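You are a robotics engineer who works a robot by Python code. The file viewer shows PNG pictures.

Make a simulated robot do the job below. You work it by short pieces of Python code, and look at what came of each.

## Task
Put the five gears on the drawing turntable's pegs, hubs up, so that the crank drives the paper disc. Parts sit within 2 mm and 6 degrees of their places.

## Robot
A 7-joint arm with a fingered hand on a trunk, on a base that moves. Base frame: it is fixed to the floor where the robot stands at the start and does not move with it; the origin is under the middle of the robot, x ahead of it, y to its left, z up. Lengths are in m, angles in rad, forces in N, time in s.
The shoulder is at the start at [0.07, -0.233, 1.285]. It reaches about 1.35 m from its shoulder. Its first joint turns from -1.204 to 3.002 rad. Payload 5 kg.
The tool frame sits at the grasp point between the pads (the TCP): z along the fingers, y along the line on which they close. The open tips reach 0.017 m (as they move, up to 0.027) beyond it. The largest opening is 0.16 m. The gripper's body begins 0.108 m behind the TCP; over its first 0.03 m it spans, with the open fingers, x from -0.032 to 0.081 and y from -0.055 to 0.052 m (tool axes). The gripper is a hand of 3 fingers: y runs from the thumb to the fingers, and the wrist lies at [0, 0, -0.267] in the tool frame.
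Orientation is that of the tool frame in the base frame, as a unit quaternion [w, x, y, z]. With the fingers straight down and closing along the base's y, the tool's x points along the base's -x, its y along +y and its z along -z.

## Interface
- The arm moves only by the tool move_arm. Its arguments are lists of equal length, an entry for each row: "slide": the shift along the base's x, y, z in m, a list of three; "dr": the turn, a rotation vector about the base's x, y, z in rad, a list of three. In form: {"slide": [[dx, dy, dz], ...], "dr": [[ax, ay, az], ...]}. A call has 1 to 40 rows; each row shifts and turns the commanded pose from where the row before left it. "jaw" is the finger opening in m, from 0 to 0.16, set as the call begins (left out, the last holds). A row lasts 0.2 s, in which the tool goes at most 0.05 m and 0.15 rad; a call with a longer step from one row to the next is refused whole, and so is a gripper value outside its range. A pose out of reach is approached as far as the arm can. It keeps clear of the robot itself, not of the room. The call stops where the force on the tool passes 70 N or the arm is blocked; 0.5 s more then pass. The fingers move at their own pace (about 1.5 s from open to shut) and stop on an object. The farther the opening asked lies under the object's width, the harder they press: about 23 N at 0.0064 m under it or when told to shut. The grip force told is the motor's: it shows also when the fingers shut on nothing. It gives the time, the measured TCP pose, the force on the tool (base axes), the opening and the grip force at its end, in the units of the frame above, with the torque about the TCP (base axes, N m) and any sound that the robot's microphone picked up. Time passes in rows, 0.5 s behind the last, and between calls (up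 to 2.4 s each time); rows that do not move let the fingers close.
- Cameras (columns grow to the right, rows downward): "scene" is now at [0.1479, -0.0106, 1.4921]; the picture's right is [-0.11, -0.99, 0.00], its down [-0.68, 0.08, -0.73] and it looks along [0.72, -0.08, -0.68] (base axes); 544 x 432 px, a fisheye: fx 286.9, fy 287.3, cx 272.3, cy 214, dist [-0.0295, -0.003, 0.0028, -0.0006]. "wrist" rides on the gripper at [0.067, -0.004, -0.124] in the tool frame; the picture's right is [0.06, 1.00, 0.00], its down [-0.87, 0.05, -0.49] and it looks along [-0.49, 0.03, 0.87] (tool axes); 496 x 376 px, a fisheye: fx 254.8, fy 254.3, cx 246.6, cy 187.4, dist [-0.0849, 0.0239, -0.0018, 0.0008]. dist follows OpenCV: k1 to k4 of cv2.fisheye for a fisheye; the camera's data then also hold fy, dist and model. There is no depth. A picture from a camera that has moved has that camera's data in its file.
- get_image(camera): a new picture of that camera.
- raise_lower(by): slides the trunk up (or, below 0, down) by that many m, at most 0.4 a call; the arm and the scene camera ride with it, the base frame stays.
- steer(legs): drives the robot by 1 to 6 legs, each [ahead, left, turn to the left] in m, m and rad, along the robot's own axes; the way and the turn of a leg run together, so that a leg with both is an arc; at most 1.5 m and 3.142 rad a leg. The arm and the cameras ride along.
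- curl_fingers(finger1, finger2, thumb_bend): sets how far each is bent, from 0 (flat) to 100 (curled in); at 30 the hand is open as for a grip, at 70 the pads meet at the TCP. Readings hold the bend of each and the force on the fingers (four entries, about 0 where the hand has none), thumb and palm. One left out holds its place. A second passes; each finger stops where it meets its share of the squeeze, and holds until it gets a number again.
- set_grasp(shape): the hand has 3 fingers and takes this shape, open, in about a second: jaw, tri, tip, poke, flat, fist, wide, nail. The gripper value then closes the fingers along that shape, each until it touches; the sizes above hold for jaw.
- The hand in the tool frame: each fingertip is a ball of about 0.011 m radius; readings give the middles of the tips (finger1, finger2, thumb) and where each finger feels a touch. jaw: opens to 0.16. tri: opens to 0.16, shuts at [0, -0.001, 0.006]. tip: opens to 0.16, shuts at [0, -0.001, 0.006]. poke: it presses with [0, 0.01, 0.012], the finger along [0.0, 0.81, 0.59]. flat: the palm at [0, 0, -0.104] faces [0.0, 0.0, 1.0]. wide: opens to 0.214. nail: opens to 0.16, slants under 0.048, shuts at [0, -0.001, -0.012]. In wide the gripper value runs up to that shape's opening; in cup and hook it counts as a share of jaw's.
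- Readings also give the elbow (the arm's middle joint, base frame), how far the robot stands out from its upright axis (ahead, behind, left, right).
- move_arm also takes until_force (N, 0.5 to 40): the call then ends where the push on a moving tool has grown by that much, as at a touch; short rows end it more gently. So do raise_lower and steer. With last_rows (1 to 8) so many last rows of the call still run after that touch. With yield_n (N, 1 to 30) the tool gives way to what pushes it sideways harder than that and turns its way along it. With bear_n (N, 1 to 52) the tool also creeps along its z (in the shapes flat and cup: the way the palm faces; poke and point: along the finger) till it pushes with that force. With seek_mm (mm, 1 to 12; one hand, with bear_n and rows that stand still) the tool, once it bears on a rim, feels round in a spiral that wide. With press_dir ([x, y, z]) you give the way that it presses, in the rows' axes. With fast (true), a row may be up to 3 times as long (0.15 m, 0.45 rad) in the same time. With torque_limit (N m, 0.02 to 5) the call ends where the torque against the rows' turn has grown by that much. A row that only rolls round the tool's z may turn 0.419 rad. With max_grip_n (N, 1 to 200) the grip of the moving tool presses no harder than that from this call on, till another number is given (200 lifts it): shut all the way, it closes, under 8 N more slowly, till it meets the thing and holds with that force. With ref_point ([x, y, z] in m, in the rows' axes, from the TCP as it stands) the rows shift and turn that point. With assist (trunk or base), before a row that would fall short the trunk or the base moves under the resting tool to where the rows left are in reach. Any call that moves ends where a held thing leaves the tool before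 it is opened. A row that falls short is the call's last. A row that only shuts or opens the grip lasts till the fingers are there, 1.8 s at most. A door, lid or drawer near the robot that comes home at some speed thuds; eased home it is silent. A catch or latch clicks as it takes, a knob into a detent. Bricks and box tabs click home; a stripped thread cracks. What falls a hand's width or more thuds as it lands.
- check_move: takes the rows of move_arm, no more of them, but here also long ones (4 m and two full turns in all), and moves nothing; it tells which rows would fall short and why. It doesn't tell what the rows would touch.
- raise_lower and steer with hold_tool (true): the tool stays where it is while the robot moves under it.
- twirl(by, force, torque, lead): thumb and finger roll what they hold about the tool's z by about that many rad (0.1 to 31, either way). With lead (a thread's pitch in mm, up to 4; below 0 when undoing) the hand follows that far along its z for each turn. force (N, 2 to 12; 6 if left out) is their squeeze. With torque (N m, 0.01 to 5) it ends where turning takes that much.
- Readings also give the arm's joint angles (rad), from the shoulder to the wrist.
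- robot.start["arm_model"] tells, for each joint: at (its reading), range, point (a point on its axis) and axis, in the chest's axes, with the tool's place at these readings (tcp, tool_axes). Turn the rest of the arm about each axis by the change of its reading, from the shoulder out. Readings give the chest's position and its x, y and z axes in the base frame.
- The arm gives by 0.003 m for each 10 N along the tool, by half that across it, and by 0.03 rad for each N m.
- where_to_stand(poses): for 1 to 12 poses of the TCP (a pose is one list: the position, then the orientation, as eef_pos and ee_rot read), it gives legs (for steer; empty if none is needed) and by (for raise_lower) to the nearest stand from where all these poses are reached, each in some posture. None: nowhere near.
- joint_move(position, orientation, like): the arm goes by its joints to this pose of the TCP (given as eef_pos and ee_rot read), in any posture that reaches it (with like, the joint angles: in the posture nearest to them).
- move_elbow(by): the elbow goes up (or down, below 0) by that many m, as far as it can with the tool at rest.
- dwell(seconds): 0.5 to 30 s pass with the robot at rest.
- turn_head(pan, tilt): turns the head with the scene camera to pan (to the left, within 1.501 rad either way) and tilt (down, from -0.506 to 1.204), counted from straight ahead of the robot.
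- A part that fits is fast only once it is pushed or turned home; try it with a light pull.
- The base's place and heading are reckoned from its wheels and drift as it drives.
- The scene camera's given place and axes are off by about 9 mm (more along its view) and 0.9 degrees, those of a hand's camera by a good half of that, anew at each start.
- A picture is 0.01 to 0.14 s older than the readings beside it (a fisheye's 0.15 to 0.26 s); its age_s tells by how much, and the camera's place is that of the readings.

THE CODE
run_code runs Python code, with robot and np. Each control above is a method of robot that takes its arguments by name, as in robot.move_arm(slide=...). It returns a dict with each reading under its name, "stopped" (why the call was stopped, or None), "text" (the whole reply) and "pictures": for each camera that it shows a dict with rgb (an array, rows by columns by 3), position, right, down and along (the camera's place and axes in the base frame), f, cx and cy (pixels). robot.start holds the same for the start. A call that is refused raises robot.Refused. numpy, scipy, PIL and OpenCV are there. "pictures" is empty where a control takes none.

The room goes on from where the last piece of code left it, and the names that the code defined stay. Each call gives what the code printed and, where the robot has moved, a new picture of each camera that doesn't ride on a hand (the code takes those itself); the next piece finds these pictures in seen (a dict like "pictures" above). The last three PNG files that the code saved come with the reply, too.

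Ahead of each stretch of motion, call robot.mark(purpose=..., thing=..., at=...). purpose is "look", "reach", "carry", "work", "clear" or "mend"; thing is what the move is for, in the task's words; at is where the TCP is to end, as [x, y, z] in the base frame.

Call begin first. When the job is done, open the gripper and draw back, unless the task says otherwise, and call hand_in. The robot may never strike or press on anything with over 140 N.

Request:
begin()

```text
The code runs in /workdir/runs/start0.
time: 0.0
eef_pos: [0.4857, 0.3309, 1.0909]
ee_rot: [-0.001, 0.0, 1.0, 0.0]
wrist_force: [-0.2, -1.1, -0.7]
wrist_torque: [0.01, -0.01, -0.01]
width: 0.1598
gripper_force: 0.1
shape: jaw
bend: [30.0, 30.0, 30.0]
finger forces: [0.1, 0.0, 0.0, 0.0, 0.1, 0.0]
fingertips: [[0.0151, 0.0892, 0.0074], [-0.0154, 0.0901, 0.0067], [-0.0006, -0.0921, 0.0053]]
joint angles: [1.937, -0.195, -1.534, 1.772, -1.461, 0.34, 1.993]
elbow: [0.5748, -0.0856, 1.4786]
trunk travel left (down, up): [-0.675, 0.265]
robot x, y, heading: [0.0005, -0.0011, -0.001]
stands out: [0.677, 0.28, 0.434, 0.315]
chest position: [0.0042, -0.0009, 1.2853]
chest axes: [[1.0, 0.0, -0.0042], [0.0, 1.0, 0.0001], [0.0042, -0.0001, 1.0]]
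head pan, tilt: [-0.113, 0.749]
at 0 s; pictures: scene
```

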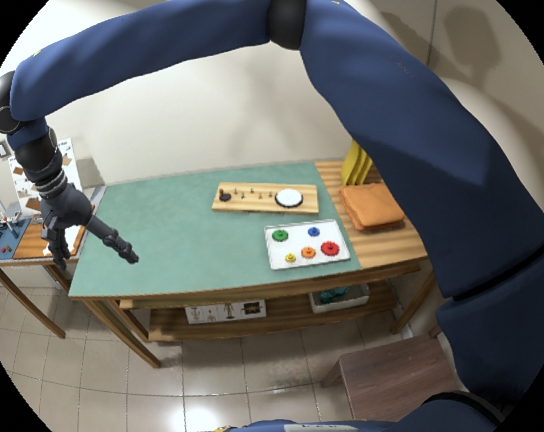

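```python
import numpy as np, cv2
from PIL import Image
s=robot.start
print({k:v for k,v in s.items() if k not in('pictures','text')})
p=s['pictures']['scene']
print({k:v for k,v in p.items() if k!='rgb'})
im=Image.fromarray(p['rgb'])
im.crop((195,165,375,285)).resize((1440,960),Image.BICUBIC).save('a.png')
im.resize((1360,1080),Image.BICUBIC).save('b.png')
```

```text
{'stopped': None, 'time': 0.0, 'eef_pos': [0.4857, 0.3309, 1.0909], 'ee_rot': [-0.001, 0.0, 1.0, 0.0], 'wrist_force': [-0.2, -1.1, -0.7], 'wrist_torque': [0.01, -0.01, -0.01], 'width': 0.1598, 'gripper_force': 0.1, 'shape': 'jaw', 'bend': [30.0, 30.0, 30.0], 'finger forces': [0.1, 0.0, 0.0, 0.0, 0.1, 0.0], 'fingertips': [[0.0151, 0.0892, 0.0074], [-0.0154, 0.0901, 0.0067], [-0.0006, -0.0921, 0.0053]], 'joint angles': [1.937, -0.195, -1.534, 1.772, -1.461, 0.34, 1.993], 'elbow': [0.5748, -0.0856, 1.4786], 'trunk travel left (down, up)': [-0.675, 0.265], 'robot x, y, heading': [0.0005, -0.0011, -0.001], 'stands out': [0.677, 0.28, 0.434, 0.315], 'chest position': [0.0042, -0.0009, 1.2853], 'chest axes': [[1.0, 0.0, -0.0042], [0.0, 1.0, 0.0001], [0.0042, -0.0001, 1.0]], 'head pan, tilt': [-0.113, 0.749], 'arm_model': {'at': [1.93697, -0.19583, -1.53345, 1.77221, -1.46119, 0.34121, 1.99352], 'range': [[-1.15192, 2.96706], [-0.40143, 2.56563], [-2.56563, 2.56563], [0.03491, 2.51327], [-1.46608, 1.46608], [-2.00713, 2.00713], [-3.00197, 3.00197]], 'point': [[0.0646, -0.1451, 0.0008], [0.0646, -0.233, 0.0008], [0.2187, -0.2003, 0.0606], [0.5708, -0.0868, 0.1989], [0.4446, 0.3186, 0.1667], [0.474, 0.3315, 0.0782], [0.4744, 0.3315, 0.0232]], 'axis': [[0.0, -1.0, 0.0001], [0.3619, -0.0001, -0.9322], [0.9144, 0.1946, 0.355], [-0.3549, -0.0365, 0.9342], [0.857, 0.3867, 0.3407], [-0.4102, 0.912, -0.0032], [0.0072, -0.0003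, -1.0]], 'slides': [False, False, False, False, False, False, False], 'tcp': [0.4759, 0.3315, -0.1886], 'tool_axes': [[-1.0, 0.0, -0.0072], [0.0, 1.0, -0.0003], [0.0072, -0.0003, -1.0]]}}
{'position': array([ 0.1479, -0.0106,  1.4921]), 'right': array([-1.132e-01, -9.936e-01,  3.000e-04]), 'down': array([-0.6798,  0.0772, -0.7294]), 'along': array([ 0.7246, -0.0828, -0.6841]), 'f': 286.9, 'cx': 272.3, 'cy': 214.0, 'fy': 287.3, 'dist': array([-0.0295, -0.003 ,  0.0028, -0.0006]), 'model': 'fisheye', 'age_s': 0.213}
at 0 s; pictures: a.png, b.png
```

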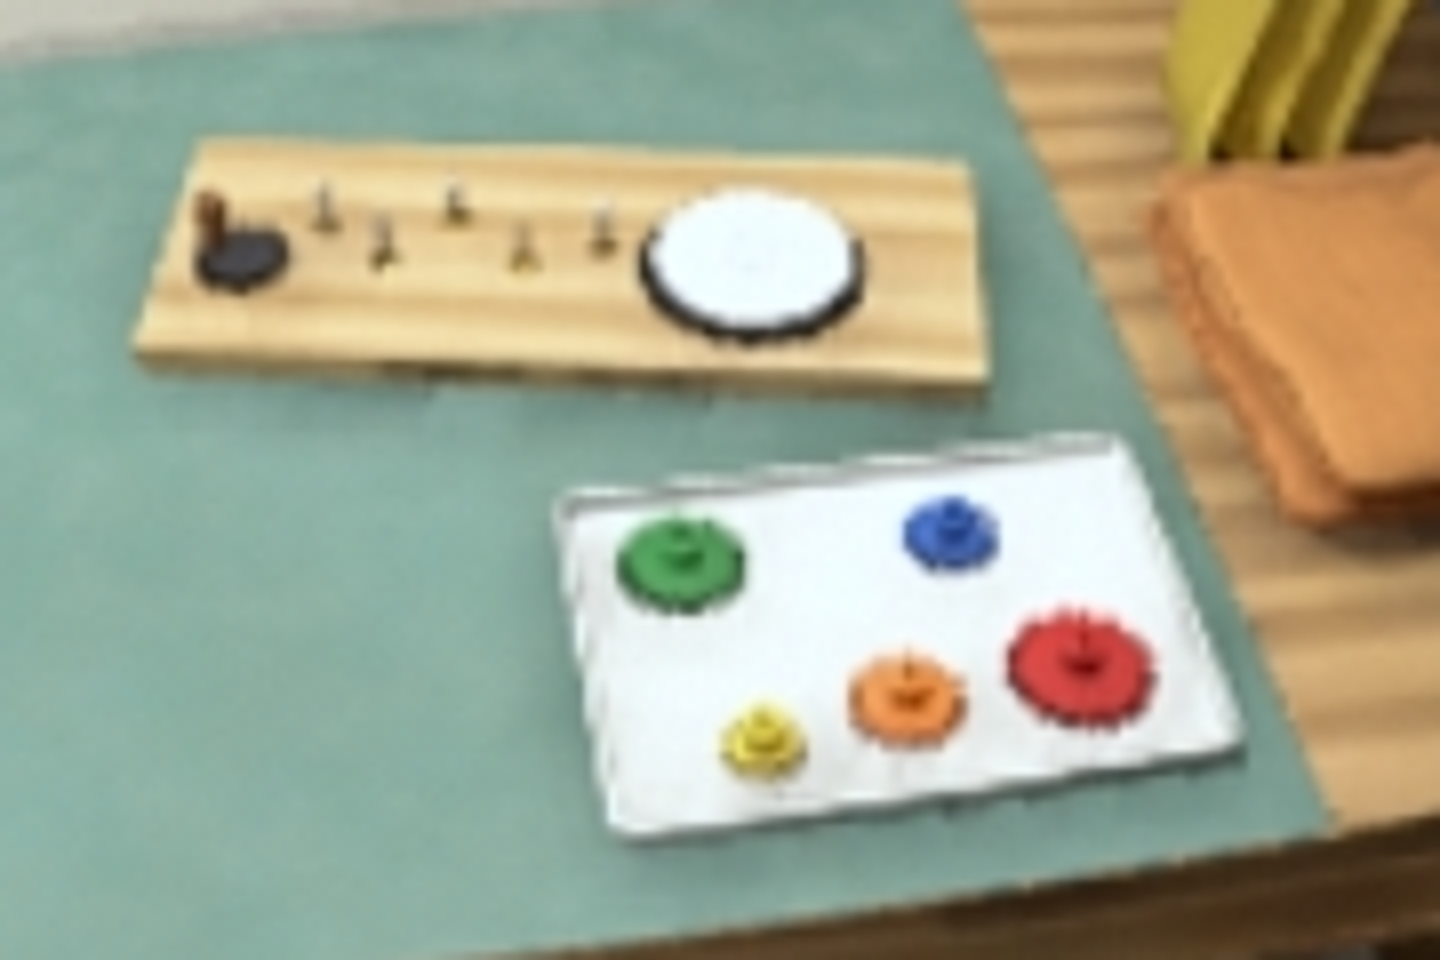

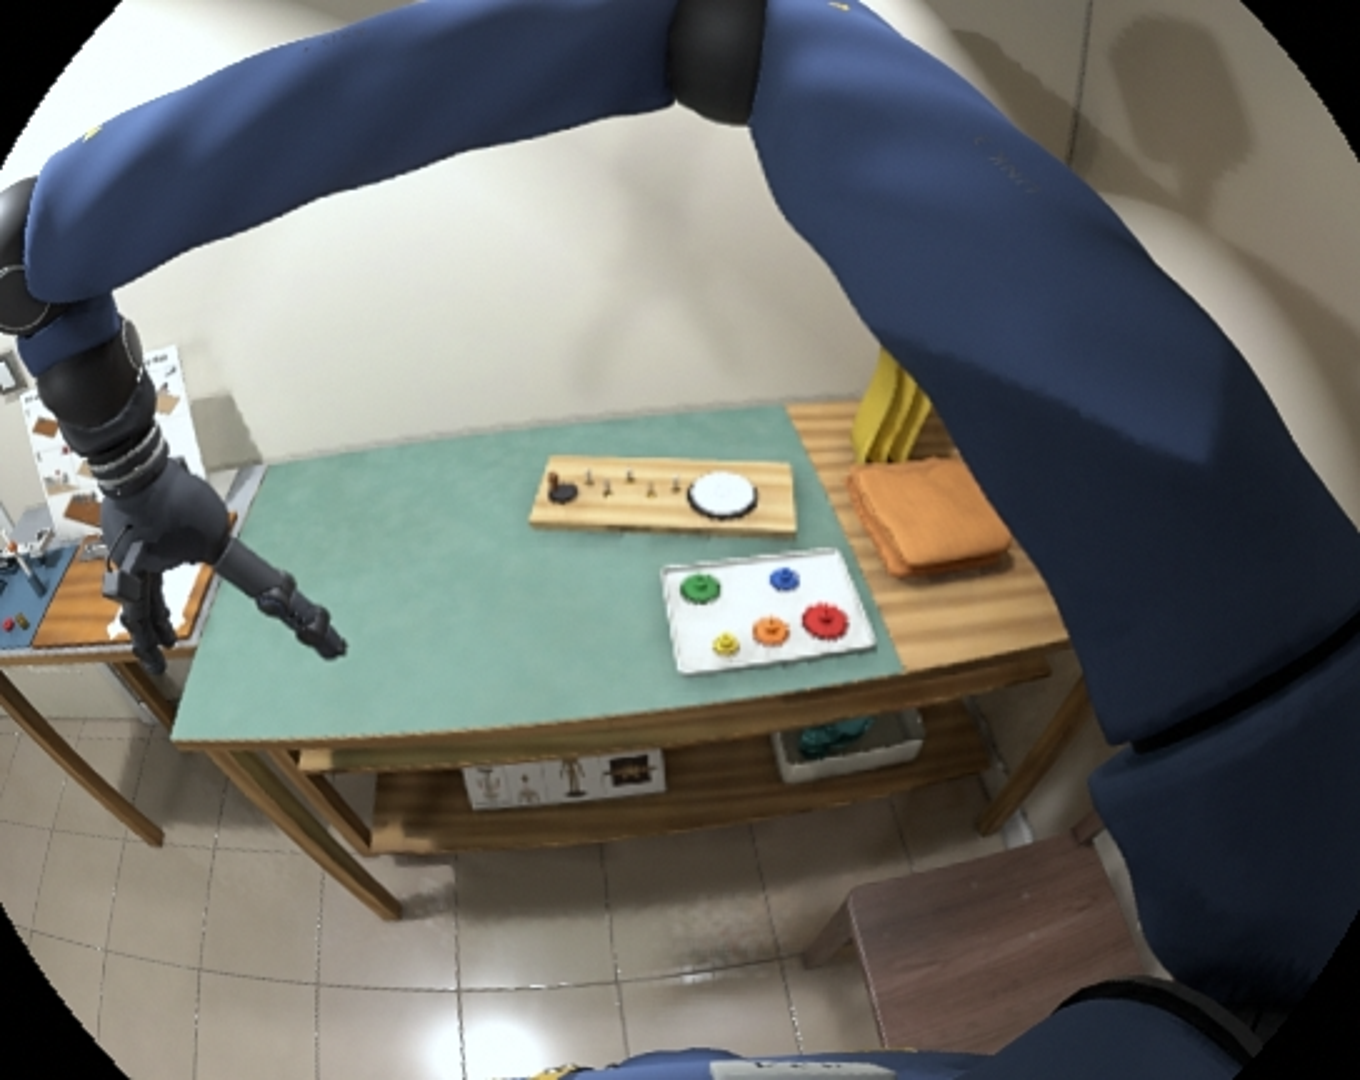

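```python
r=robot.get_image(camera='wrist')
print(r['text'])
w0=r['pictures']['wrist']; s0=p
print({k:v for k,v in w0.items() if k!='rgb'})
Image.fromarray(w0['rgb']).resize((496*3,376*3),Image.BICUBIC).save('a.png')
```

```text
taken
{'position': array([0.4185, 0.3275, 1.2163]), 'right': array([-6.060e-02,  9.982e-01,  1.000e-04]), 'down': array([0.8706, 0.0529, 0.4892]), 'along': array([ 0.4882,  0.0297, -0.8722]), 'f': 254.8, 'cx': 246.6, 'cy': 187.4, 'fy': 254.3, 'dist': array([-0.0849,  0.0239, -0.0018,  0.0008]), 'model': 'fisheye', 'age_s': 0.195}
at 0 s; pictures: a.png
```

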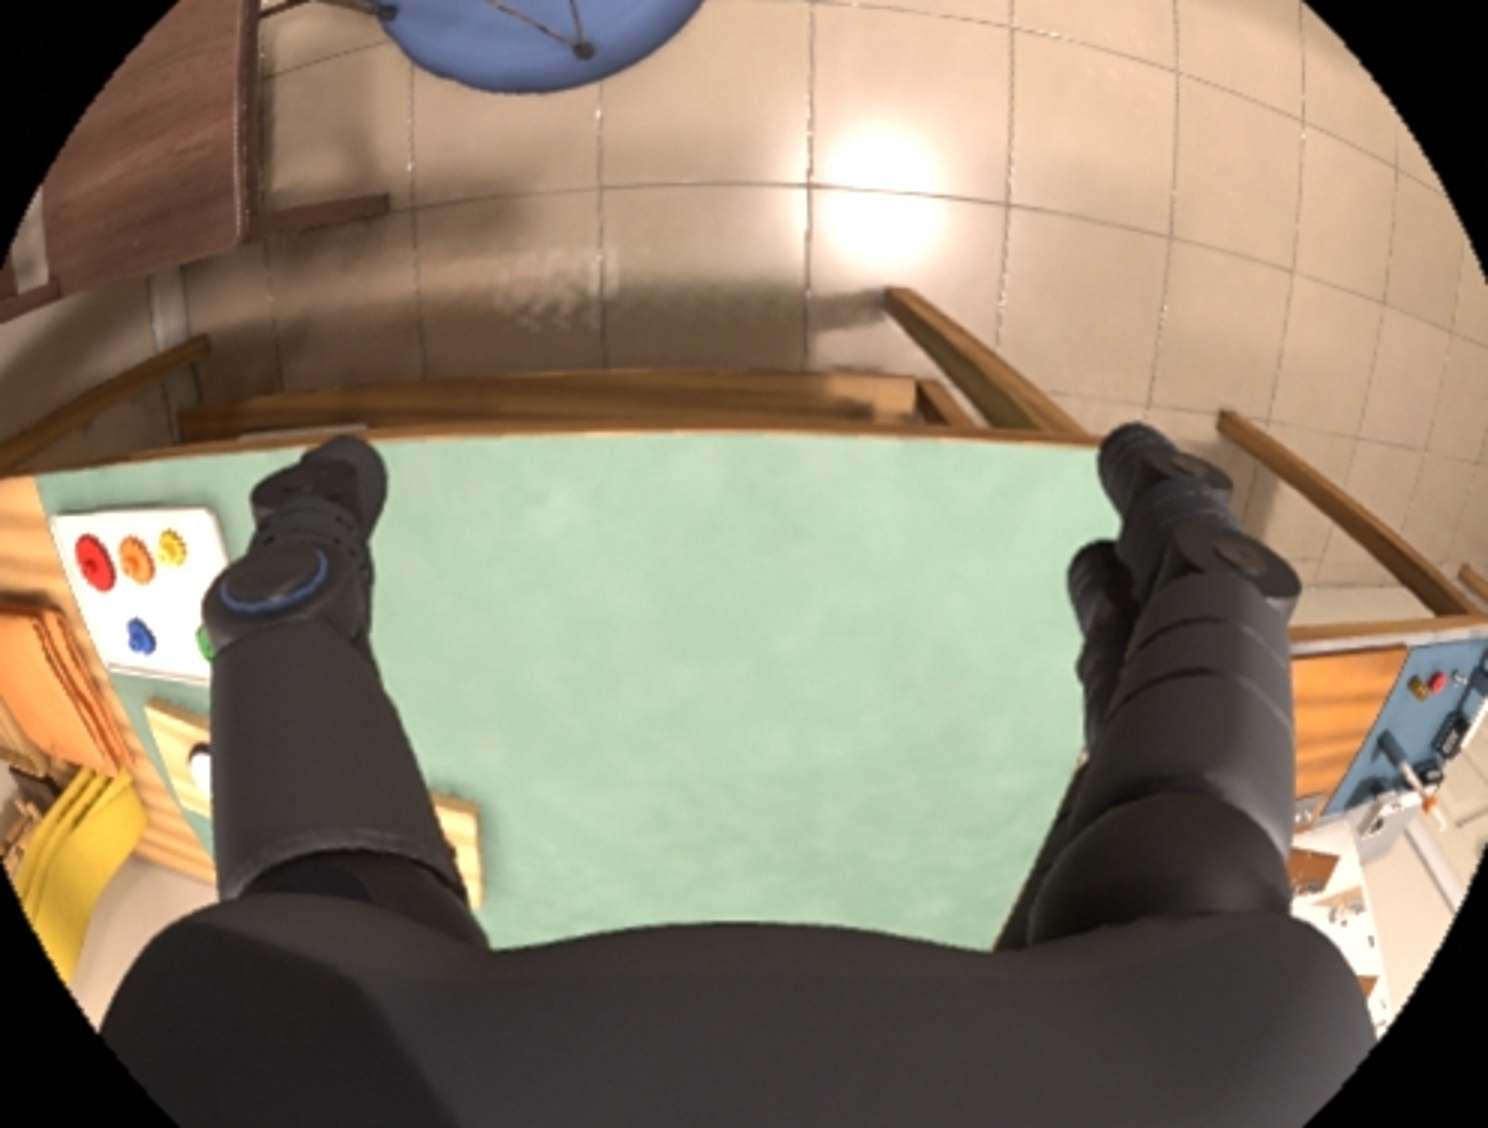

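```python
from scipy.spatial.transform import Rotation as Rot
def camR(c):
    R=np.stack([c['right'],c['down'],c['along']],1).astype(float)
    u,_,vt=np.linalg.svd(R); return u@vt
def ray(c,uv):
    uv=np.atleast_2d(np.array(uv,float))
    x=(uv[:,0]-c['cx'])/c['f']; y=(uv[:,1]-c['cy'])/c['fy']
    td=np.hypot(x,y); t=td.copy(); k=c['dist']
    for i in range(20):
        f=t*(1+k[0]*t**2+k[1]*t**4+k[2]*t**6+k[3]*t**8)-td
        df=1+3*k[0]*t**2+5*k[1]*t**4+7*k[2]*t**6+9*k[3]*t**8
        t-=f/df
    sc=np.sin(t)/np.maximum(td,1e-12)
    d=np.stack([x*sc,y*sc,np.cos(t)],1)
    return d@camR(c).T
def proj(c,P):
    P=np.atleast_2d(np.array(P,float)); q=(P-c['position'])@camR(c)
    r=np.hypot(q[:,0],q[:,1]); t=np.arctan2(r,q[:,2]); k=c['dist']
    td=t*(1+k[0]*t**2+k[1]*t**4+k[2]*t**6+k[3]*t**8)
    sc=td/np.maximum(r,1e-12)
    return np.stack([c['cx']+c['f']*q[:,0]*sc,c['cy']+c['fy']*q[:,1]*sc],1)
def onz(c,uv,z):
    d=ray(c,uv); t=(z-c['position'][2])/d[:,2]
    return c['position']+d*t[:,None]
def tri(obs):
    A=np.zeros((3,3));b=np.zeros(3)
    for c,uv in obs:
        d=ray(c,uv)[0]; M=np.eye(3)-np.outer(d,d); A+=M;b+=M@c['position']
    P=np.linalg.solve(A,b)
    return P,[np.round(proj(c,P)[0]-uv,1) for c,uv in obs]
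def sc8(x,y): return (195+(x+.5)/8-.5,165+(y+.5)/8-.5)
def w3(x,y): return ((x+.5)/3-.5,(y+.5)/3-.5)
np.set_printoptions(precision=4,suppress=True,linewidth=150)
for n,a,b in [('red',(1081,665),(96,562)),('or',(908,698),(137,560)),('ye',(764,742),(173,548)),('bl',(951,536),(142,637)),('tray',(1243,745),(53,517)),('tray',(612,835),(214,508)),('board',(987,375),(145,707)),('board',(135,350),(478,808)),('board',(203,140),(483,903))]:
    print(n,tri([(s0,sc8(*a)),(w0,w3(*b))]))
```

```text
red (array([ 0.6959, -0.2563,  0.7985]), [array([-0.1,  2.4]), array([-0.6,  2.7])])
or (array([ 0.6884, -0.1839,  0.7996]), [array([-0.1,  2.3]), array([-0.6,  2.6])])
ye (array([ 0.6727, -0.1245,  0.8012]), [array([-0.1,  2.3]), array([-0.6,  2.8])])
bl (array([ 0.7746, -0.2203,  0.7972]), [array([0. , 1.9]), array([-0.3,  2.1])])
tray (array([ 0.6483, -0.311 ,  0.7991]), [array([-0.1,  2. ]), array([-0.5,  2.1])])
tray (array([ 0.636 , -0.0619,  0.8003]), [array([-0.3,  2.6]), array([-0.9,  3.2])])
board (array([ 0.8596, -0.2548,  0.8068]), [array([0.1, 1.8]), array([-0.2,  2. ])])
board (array([0.9312, 0.1236, 0.7918]), [array([0.3, 2.6]), array([-0.1,  3.4])])
board (array([1.0966, 0.0958, 0.7878]), [array([0.4, 2. ]), array([0.2, 2.5])])
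at 0 s; pictures: none, as the robot has not moved
```

```python
pts={'crank':(243,258),'p1':(326,222),'p2':(384,258),'p3':(457,213),'p4':(524,259),'p5':(603,244),'disc':(752,268)}
P={k:onz(s0,sc8(*v),0.805)[0] for k,v in pts.items()}
ks=list(P)
for k in ks: print(k,P[k])
for a,b in zip(ks,ks[1:]): print(a,b,np.linalg.norm(P[a]-P[b]))
for n,a,b in [('red',(1007,665),(1155,670)),('green',(617,565),(747,565)),('or',(849,700),(967,700)),('blue',(903,538),(1000,538)),('ye',(721,745),(807,745)),('crank',(195,260),(290,260)),('disc',(640,265),(866,265))]:
    A=onz(s0,sc8(*a),0.795)[0];B=onz(s0,sc8(*b),0.795)[0];print(n,np.linalg.norm(A-B),(A+B)/2)
def b25(x,y): return ((x+.5)/2.5-.5,(y+.5)/2.5-.5)
print('table edge',onz(s0,b25(175,740),0.785),onz(s0,b25(903,668),0.785),'back',onz(s0,b25(787,406),0.785))
print('stool',onz(s0,b25(850,893),0.45),onz(s0,b25(885,1045),0.45),onz(s0,b25(1090,840),0.45), onz(s0,b25(808,962),0))
q0=[0,0,1,0]
def quat(R):
    q=Rot.from_matrix(R).as_quat(); return [q[3],q[0],q[1],q[2]]
R0=np.diag([-1.,1,-1])
def Ryaw(a): return Rot.from_rotvec([0,0,a]).as_matrix()@R0
for yaw in [0,45,90,-45,-90]:
    poses=[list(P[k][:2])+[0.83]+quat(Ryaw(np.radians(yaw))) for k in ks[1:6]]+[[0.67,-0.12,0.81]+quat(Ryaw(np.radians(yaw))),[0.7,-0.26,0.81]+quat(Ryaw(np.radians(yaw)))]
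    print(yaw,robot.where_to_stand(poses=poses)['text'])
    print(robot.check_move(slide=[[0.25,-0.4,-0.15],[0.25,0.12,-0.11]],dr=[[0,0,np.radians(yaw)],[0,0,0]])['text'])
```

```text
crank [0.9902 0.0736 0.805 ]
p1 [1.0125 0.0336 0.805 ]
p2 [0.982  0.0067 0.805 ]
p3 [ 1.0117 -0.0295  0.805 ]
p4 [ 0.9735 -0.0588  0.805 ]
p5 [ 0.9803 -0.0967  0.805 ]
disc [ 0.9551 -0.1638  0.805 ]
crank p1 0.04574175224873485
p1 p2 0.0407100333551897
p2 p3 0.046836377541686625
p3 p4 0.04809287720383454
p4 p5 0.03852271998649958
p5 disc 0.07172656257766169
red 0.06076642335622884 [ 0.7071 -0.2601  0.795 ]
green 0.05365785206867483 [ 0.7821 -0.108   0.795 ]
or 0.04687954514022597 [ 0.6999 -0.187   0.795 ]
blue 0.041326243383660324 [ 0.7838 -0.2227  0.795 ]
ye 0.033220270272771794 [ 0.6848 -0.1271  0.795 ]
crank 0.046533407376481824 [1.001  0.0751 0.795 ]
disc 0.10744559905784305 [ 0.969  -0.1671  0.795 ]
table edge [[0.5779 0.6203 0.785 ]] [[ 0.6249 -0.3449  0.785 ]] back [[ 1.2194 -0.3272  0.785 ]]
stool [[ 0.4466 -0.2992  0.45  ]] [[ 0.1952 -0.3005  0.45  ]] [[ 0.4294 -0.7367  0.45  ]] [[ 0.4358 -0.3041  0.    ]]
0 legs: [[0.15, 0.0, 0.0]]
by: 0.0
every row is in reach
fingertips at the last pose, as now bent (base frame): [[0.969, 0.141, 0.825], [0.999, 0.141, 0.825], [0.984, -0.041, 0.827]]
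45 legs: [[0.15, 0.0, 0.0]]
by: 0.0
every row is in reach
fingertips at the last pose, as now bent (base frame): [[0.91, 0.104, 0.825], [0.931, 0.126, 0.825], [1.049, -0.014, 0.827]]
90 legs: [[0.15, 0.0, 0.0]]
by: 0.0
every row is in reach
fingertips at the last pose, as now bent (base frame): [[0.894, 0.036, 0.825], [0.894, 0.066, 0.825], [1.076, 0.051, 0.827]]
-45 legs: [[0.15, 0.0, 0.0]]
by: 0.0
every row is in reach
fingertips at the last pose, as now bent (base frame): [[1.037, 0.126, 0.825], [1.058, 0.104, 0.825], [0.919, -0.014, 0.827]]
-90 legs: [[0.15, 0.0, 0.0]]
by: 0.0
every row is in reach
fingertips at the last pose, as now bent (base frame): [[1.074, 0.066, 0.825], [1.074, 0.036, 0.825], [0.892, 0.051, 0.827]]
at 0 s; pictures: scene
```

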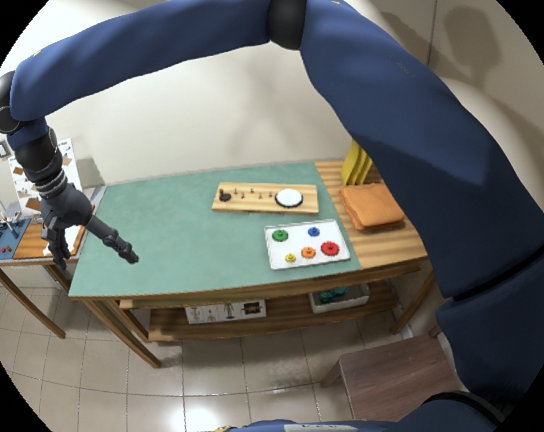

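```python
print(tri([(s0,b25(850,893)),(w0,w3(240,245))]))
print(tri([(s0,b25(808,962)),(w0,w3(388,203))]))
for z in (0.05,0.15,0.25):
    print(z,onz(w0,[w3(380,15),w3(420,65),w3(530,94),w3(640,65),w3(700,5)],z))
print(onz(w0,[w3(258,5),w3(250,120),w3(245,235)],0.45))
print(onz(w0,[w3(395,12)],0.0))
Image.fromarray(w0['rgb']).crop((0,0,280,130)).resize((1400,650),Image.BICUBIC).save('a.png')
```

```text
(array([ 0.4565, -0.3109,  0.398 ]), [array([-0.4,  1.2]), array([-0.6,  1.2])])
(array([ 0.4428, -0.3142, -0.0757]), [array([-0.6,  1.4]), array([-0.9,  1.3])])
0.05 [[ 0.0816 -0.2826  0.05  ]
 [ 0.1935 -0.1974  0.05  ]
 [ 0.27   -0.0037  0.05  ]
 [ 0.2282  0.1654  0.05  ]
 [ 0.1209  0.2486  0.05  ]]
0.15 [[ 0.1105 -0.2302  0.15  ]
 [ 0.2128 -0.1524  0.15  ]
 [ 0.2827  0.0247  0.15  ]
 [ 0.2446  0.1793  0.15  ]
 [ 0.1465  0.2553  0.15  ]]
0.25 [[ 0.1394 -0.1779  0.25  ]
 [ 0.2321 -0.1074  0.25  ]
 [ 0.2955  0.0531  0.25  ]
 [ 0.2609  0.1932  0.25  ]
 [ 0.172   0.2621  0.25  ]]
[[ 0.1358 -0.2532  0.45  ]
 [ 0.2921 -0.2509  0.45  ]
 [ 0.4385 -0.2579  0.45  ]]
[[ 0.0676 -0.2787  0.    ]]
at 0 s; pictures: a.png
```

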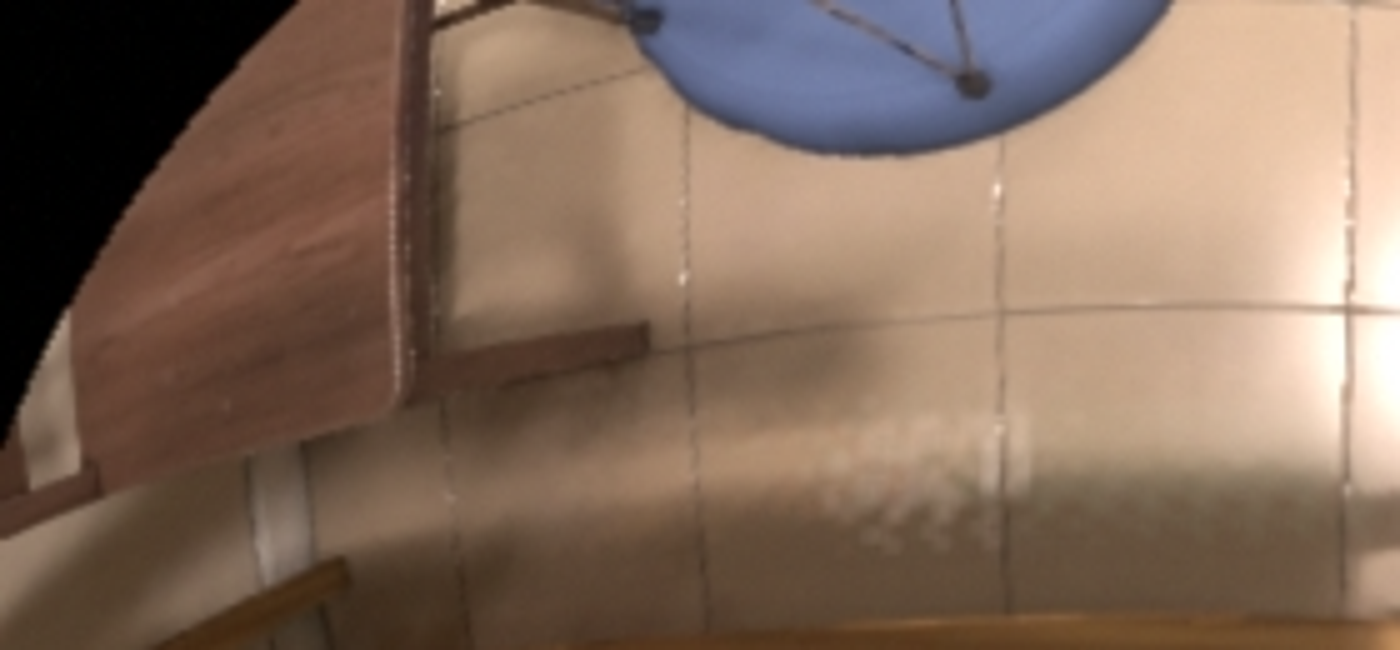

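```python
robot.mark(purpose="reach",thing="gears and turntable",at=[0.636,0.39,1.09])
r=robot.steer(legs=[[0.15,0.06,0]])
print(r['text'])
s1=robot.get_image(camera='scene')['pictures']['scene']
w1=robot.get_image(camera='wrist')['pictures']['wrist']
Image.fromarray(s1['rgb']).crop((205,190,405,340)).resize((1400,1050),Image.BICUBIC).save('a.png')
Image.fromarray(w1['rgb']).resize((496*3,376*3),Image.BICUBIC).save('b.png')
```

```text
time: 2.0
eef_pos: [0.638, 0.3919, 1.091]
ee_rot: [-0.002, -0.001, 1.0, 0.0]
wrist_force: [-0.3, 0.3, -0.2]
wrist_torque: [-0.02, -0.02, 0.04]
width: 0.1598
gripper_force: 0.1
shape: jaw
bend: [30.0, 30.0, 30.0]
finger forces: [0.0, 0.0, 0.1, 0.0, 0.0, 0.0]
fingertips: [[0.0151, 0.0892, 0.0074], [-0.0154, 0.0901, 0.0067], [-0.0006, -0.0921, 0.0053]]
joint angles: [1.936, -0.195, -1.534, 1.77, -1.461, 0.342, 1.991]
elbow: [0.7295, -0.0224, 1.4783]
trunk travel left (down, up): [-0.675, 0.265]
robot x, y, heading: [0.1479, 0.0633, 0.001]
stands out: [0.678, 0.28, 0.434, 0.314]
chest position: [0.1575, 0.0594, 1.2845]
chest axes: [[1.0, 0.0022, -0.0048], [-0.0022, 1.0, 0.0], [0.0048, 0.0, 1.0]]
head pan, tilt: [-0.113, 0.749]
at 2 s; pictures: scene, a.png, b.png
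```

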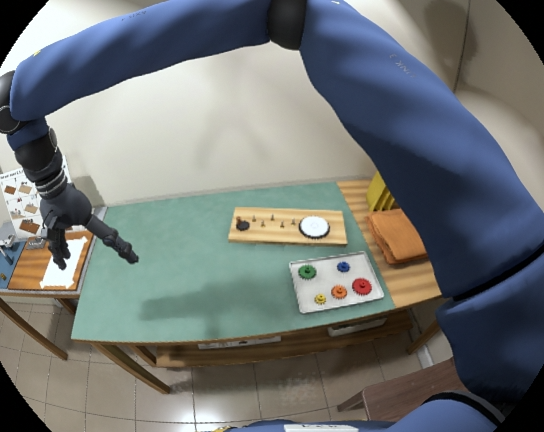

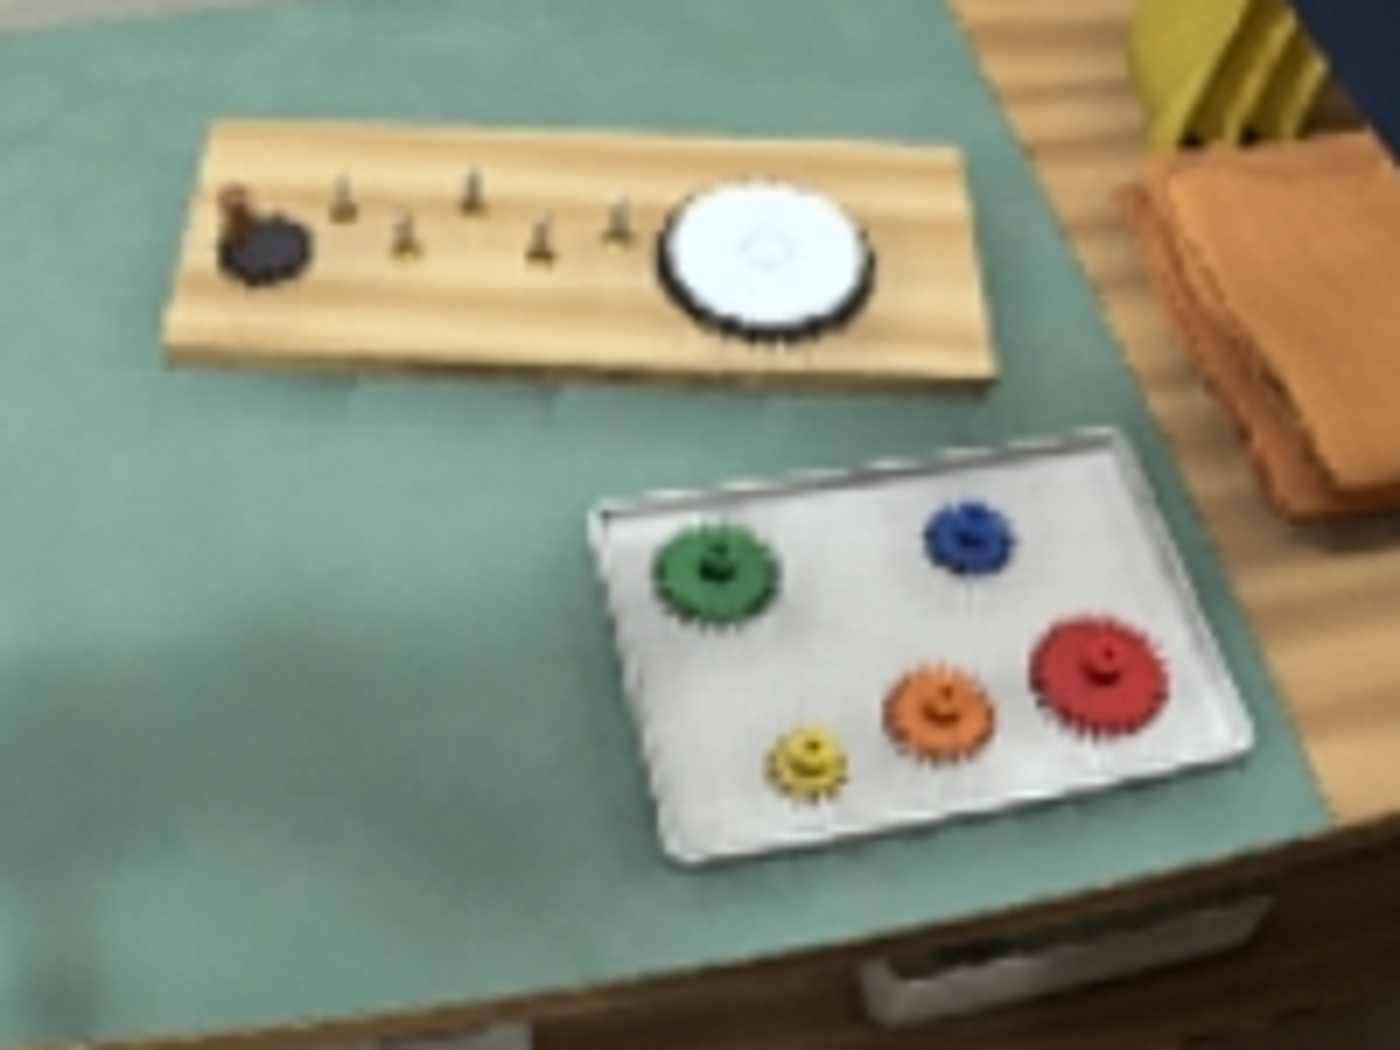

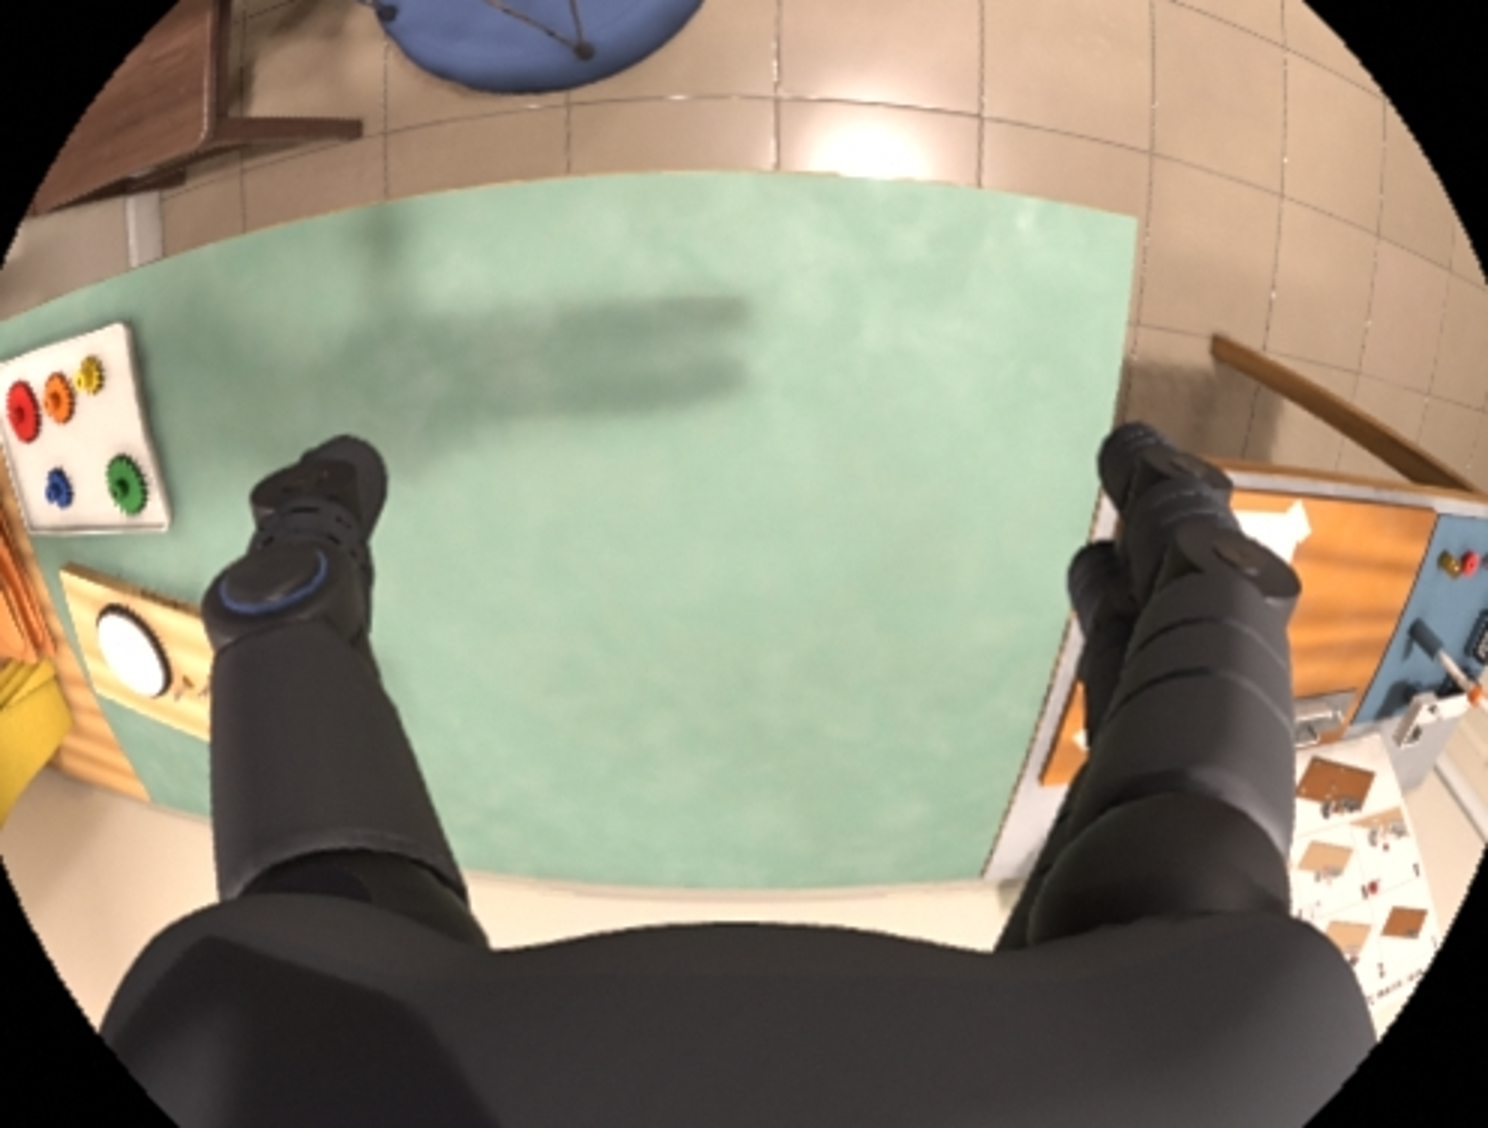

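```python
import pickle
state={'r':r}
def Rq(q): return Rot.from_quat([q[1],q[2],q[3],q[0]]).as_matrix()
def cur(): 
    r=state['r']; return np.array(r['eef_pos']),Rq(r['ee_rot'])
def brief(r):
    print({k:r.get(k) for k in ['stopped','time','eef_pos','ee_rot','wrist_force','wrist_torque','width','gripper_force','finger forces','fingertips','joint angles']})
    ex=[l for l in r['text'].split('\n') if l.split(':')[0] not in ('time','eef_pos','ee_rot','wrist_force','wrist_torque','width','gripper_force','shape','bend','finger forces','fingertips','joint angles','elbow','trunk travel left (down, up)','robot x, y, heading','stands out','chest position','chest axes','head pan, tilt')]
    if ex: print('  EXTRA:',ex)
def rows(target,R=None,via=None,vmax=0.04,wmax=0.12,p0=None,R0_=None,rot_end=1.0):
    p,Rc=cur()
    if p0 is not None: p=np.array(p0)
    if R0_ is not None: Rc=R0_
    C=[p]+[np.array(v,float) for v in (via or [])]+[np.array(target,float)]
    t=np.linspace(0,1,400)[:,None]
    Q=[c[None]*np.ones_like(t) for c in C]
    while len(Q)>1: Q=[(1-t)*a+t*b for a,b in zip(Q,Q[1:])]
    Q=Q[0]; L=np.r_[0,np.cumsum(np.linalg.norm(np.diff(Q,axis=0),axis=1))]
    rv=np.zeros(3) if R is None else Rot.from_matrix(R@Rc.T).as_rotvec()
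    for n in range(1,41):
        w=np.minimum(1,np.minimum(np.arange(n)+1,n-np.arange(n))/3.); w=w/w.sum()
        m=max(1,int(round(n*rot_end)))
        wr=np.minimum(1,np.minimum(np.arange(m)+1,m-np.arange(m))/3.); wr=np.r_[wr/wr.sum(),np.zeros(n-m)]
        if w.max()*L[-1]<=vmax and wr.max()*np.linalg.norm(rv)<=wmax: break
    s=np.r_[0,np.cumsum(w)]*L[-1]
    X=np.stack([np.interp(s,L,Q[:,i]) for i in range(3)],1) if L[-1]>1e-9 else np.tile(p,(n+1,1))
    return np.diff(X,axis=0).tolist(),(wr[:,None]*rv[None]).tolist()
def mv(sl,dr=None,**kw):
    if dr is None: dr=[[0,0,0]]*len(sl)
    r=robot.move_arm(slide=[list(map(float,a)) for a in sl],dr=[list(map(float,a)) for a in dr],**kw); state['r']=r; brief(r); return r
def go(target,R=None,via=None,vmax=0.04,wmax=0.12,rot_end=1.0,**kw):
    sl,dr=rows(target,R,via,vmax,wmax,rot_end=rot_end); return mv(sl,dr,**kw)
V={}
def snap(name,n=6):
    cs=[robot.get_image(camera='wrist')['pictures']['wrist'] for i in range(n)]
    c=dict(cs[-1]); c['avg']=np.mean([x['rgb'].astype(np.float32) for x in cs[1:]],0) if n>1 else c['rgb'].astype(np.float32)
    c['r']={k:v for k,v in state['r'].items() if k!='pictures'}
    V[name]=c; pickle.dump(V,open('V.pkl','wb')); return c
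def show(c,box=None,k=3,fn='a.png',gamma=1.0):
    a=c['avg'] if 'avg' in c else c['rgb'].astype(np.float32)
    if box: a=a[box[1]:box[3],box[0]:box[2]]
    a=cv2.resize(a,None,fx=k,fy=k,interpolation=cv2.INTER_CUBIC).clip(0,255)
    a=(255*(a/255)**gamma).astype(np.uint8)
    if fn: Image.fromarray(a).save(fn)
    return a
sl,dr=rows([0.94,-0.01,0.93],R0,via=[[0.85,0.15,1.05]])
print(len(sl),robot.check_move(slide=sl,dr=dr)['text'])
robot.mark(purpose="look",thing="pegs, on the way to the gears",at=[0.94,-0.01,0.93])
mv(sl,dr)
c=snap('A'); print(c['position'],c['age_s']); show(c)
```

```text
16 every row is in reach
fingertips at the last pose, as now bent (base frame): [[0.923, 0.081, 0.924], [0.953, 0.081, 0.924], [0.938, -0.101, 0.926]]
{'stopped': None, 'time': 6.2, 'eef_pos': [0.9383, -0.0092, 0.9312], 'ee_rot': [-0.001, -0.001, 1.0, 0.001], 'wrist_force': [-0.1, -0.8, 0.1], 'wrist_torque': [-0.05, 0.01, -0.02], 'width': 0.1599, 'gripper_force': 0.1, 'finger forces': [0.1, 0.0, 0.0, 0.0, 0.0, 0.1], 'fingertips': [[0.0157, 0.0897, 0.0057], [-0.0144, 0.0897, 0.0058], [-0.0006, -0.0921, 0.0053]], 'joint angles': [1.948, 0.374, -2.128, 1.726, -1.112, 0.279, 1.321]}
  EXTRA: ["joints allow a turn about the tool's z of: [1.745, -4.363]"]
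[ 0.8708 -0.0152  1.0562] 0.184
at 6 s; pictures: scene, a.png
```

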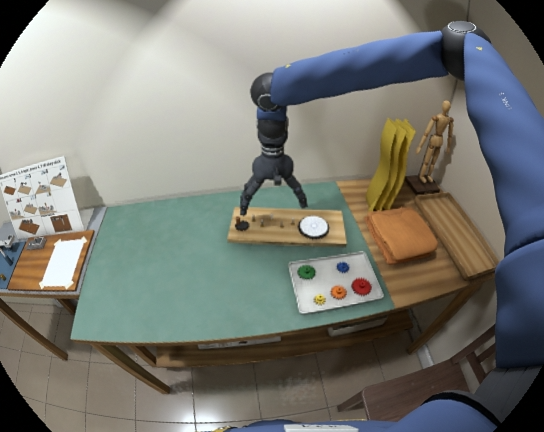

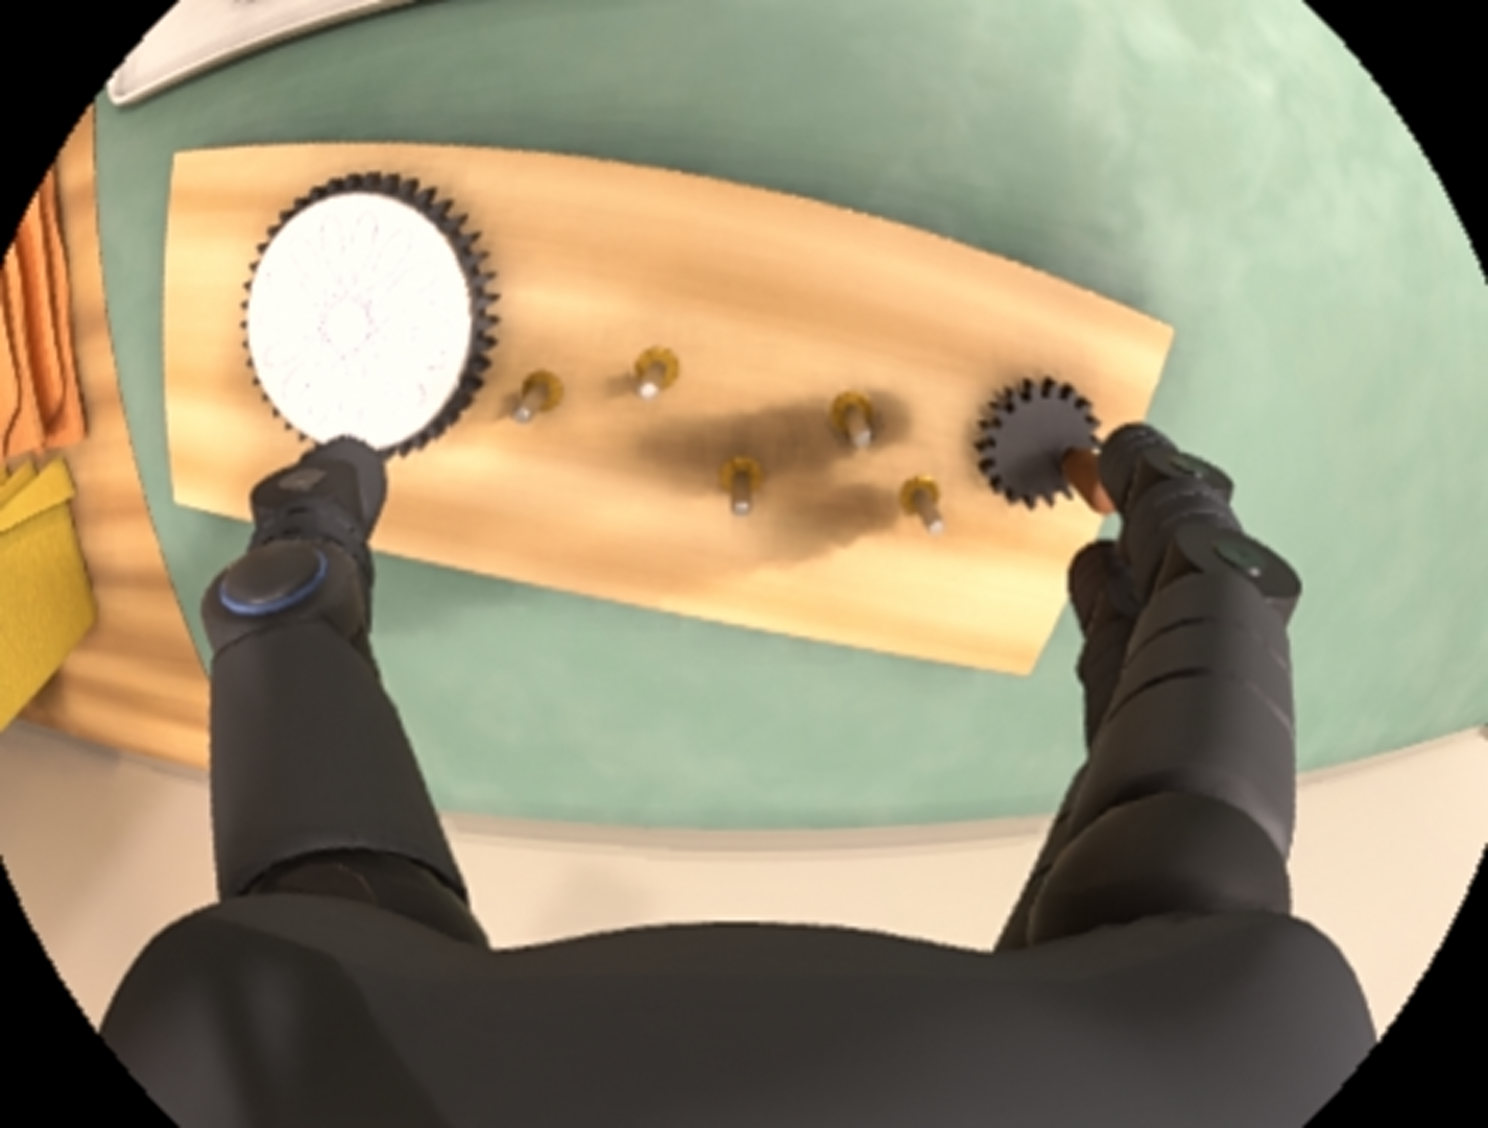

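```python
show(V['A'],(155,100,385,190),7,'a.png')
show(V['A'],(70,45,200,165),9,'b.png')
sA=seen['scene']
```

```text
at 6 s; pictures: a.png, b.png
```

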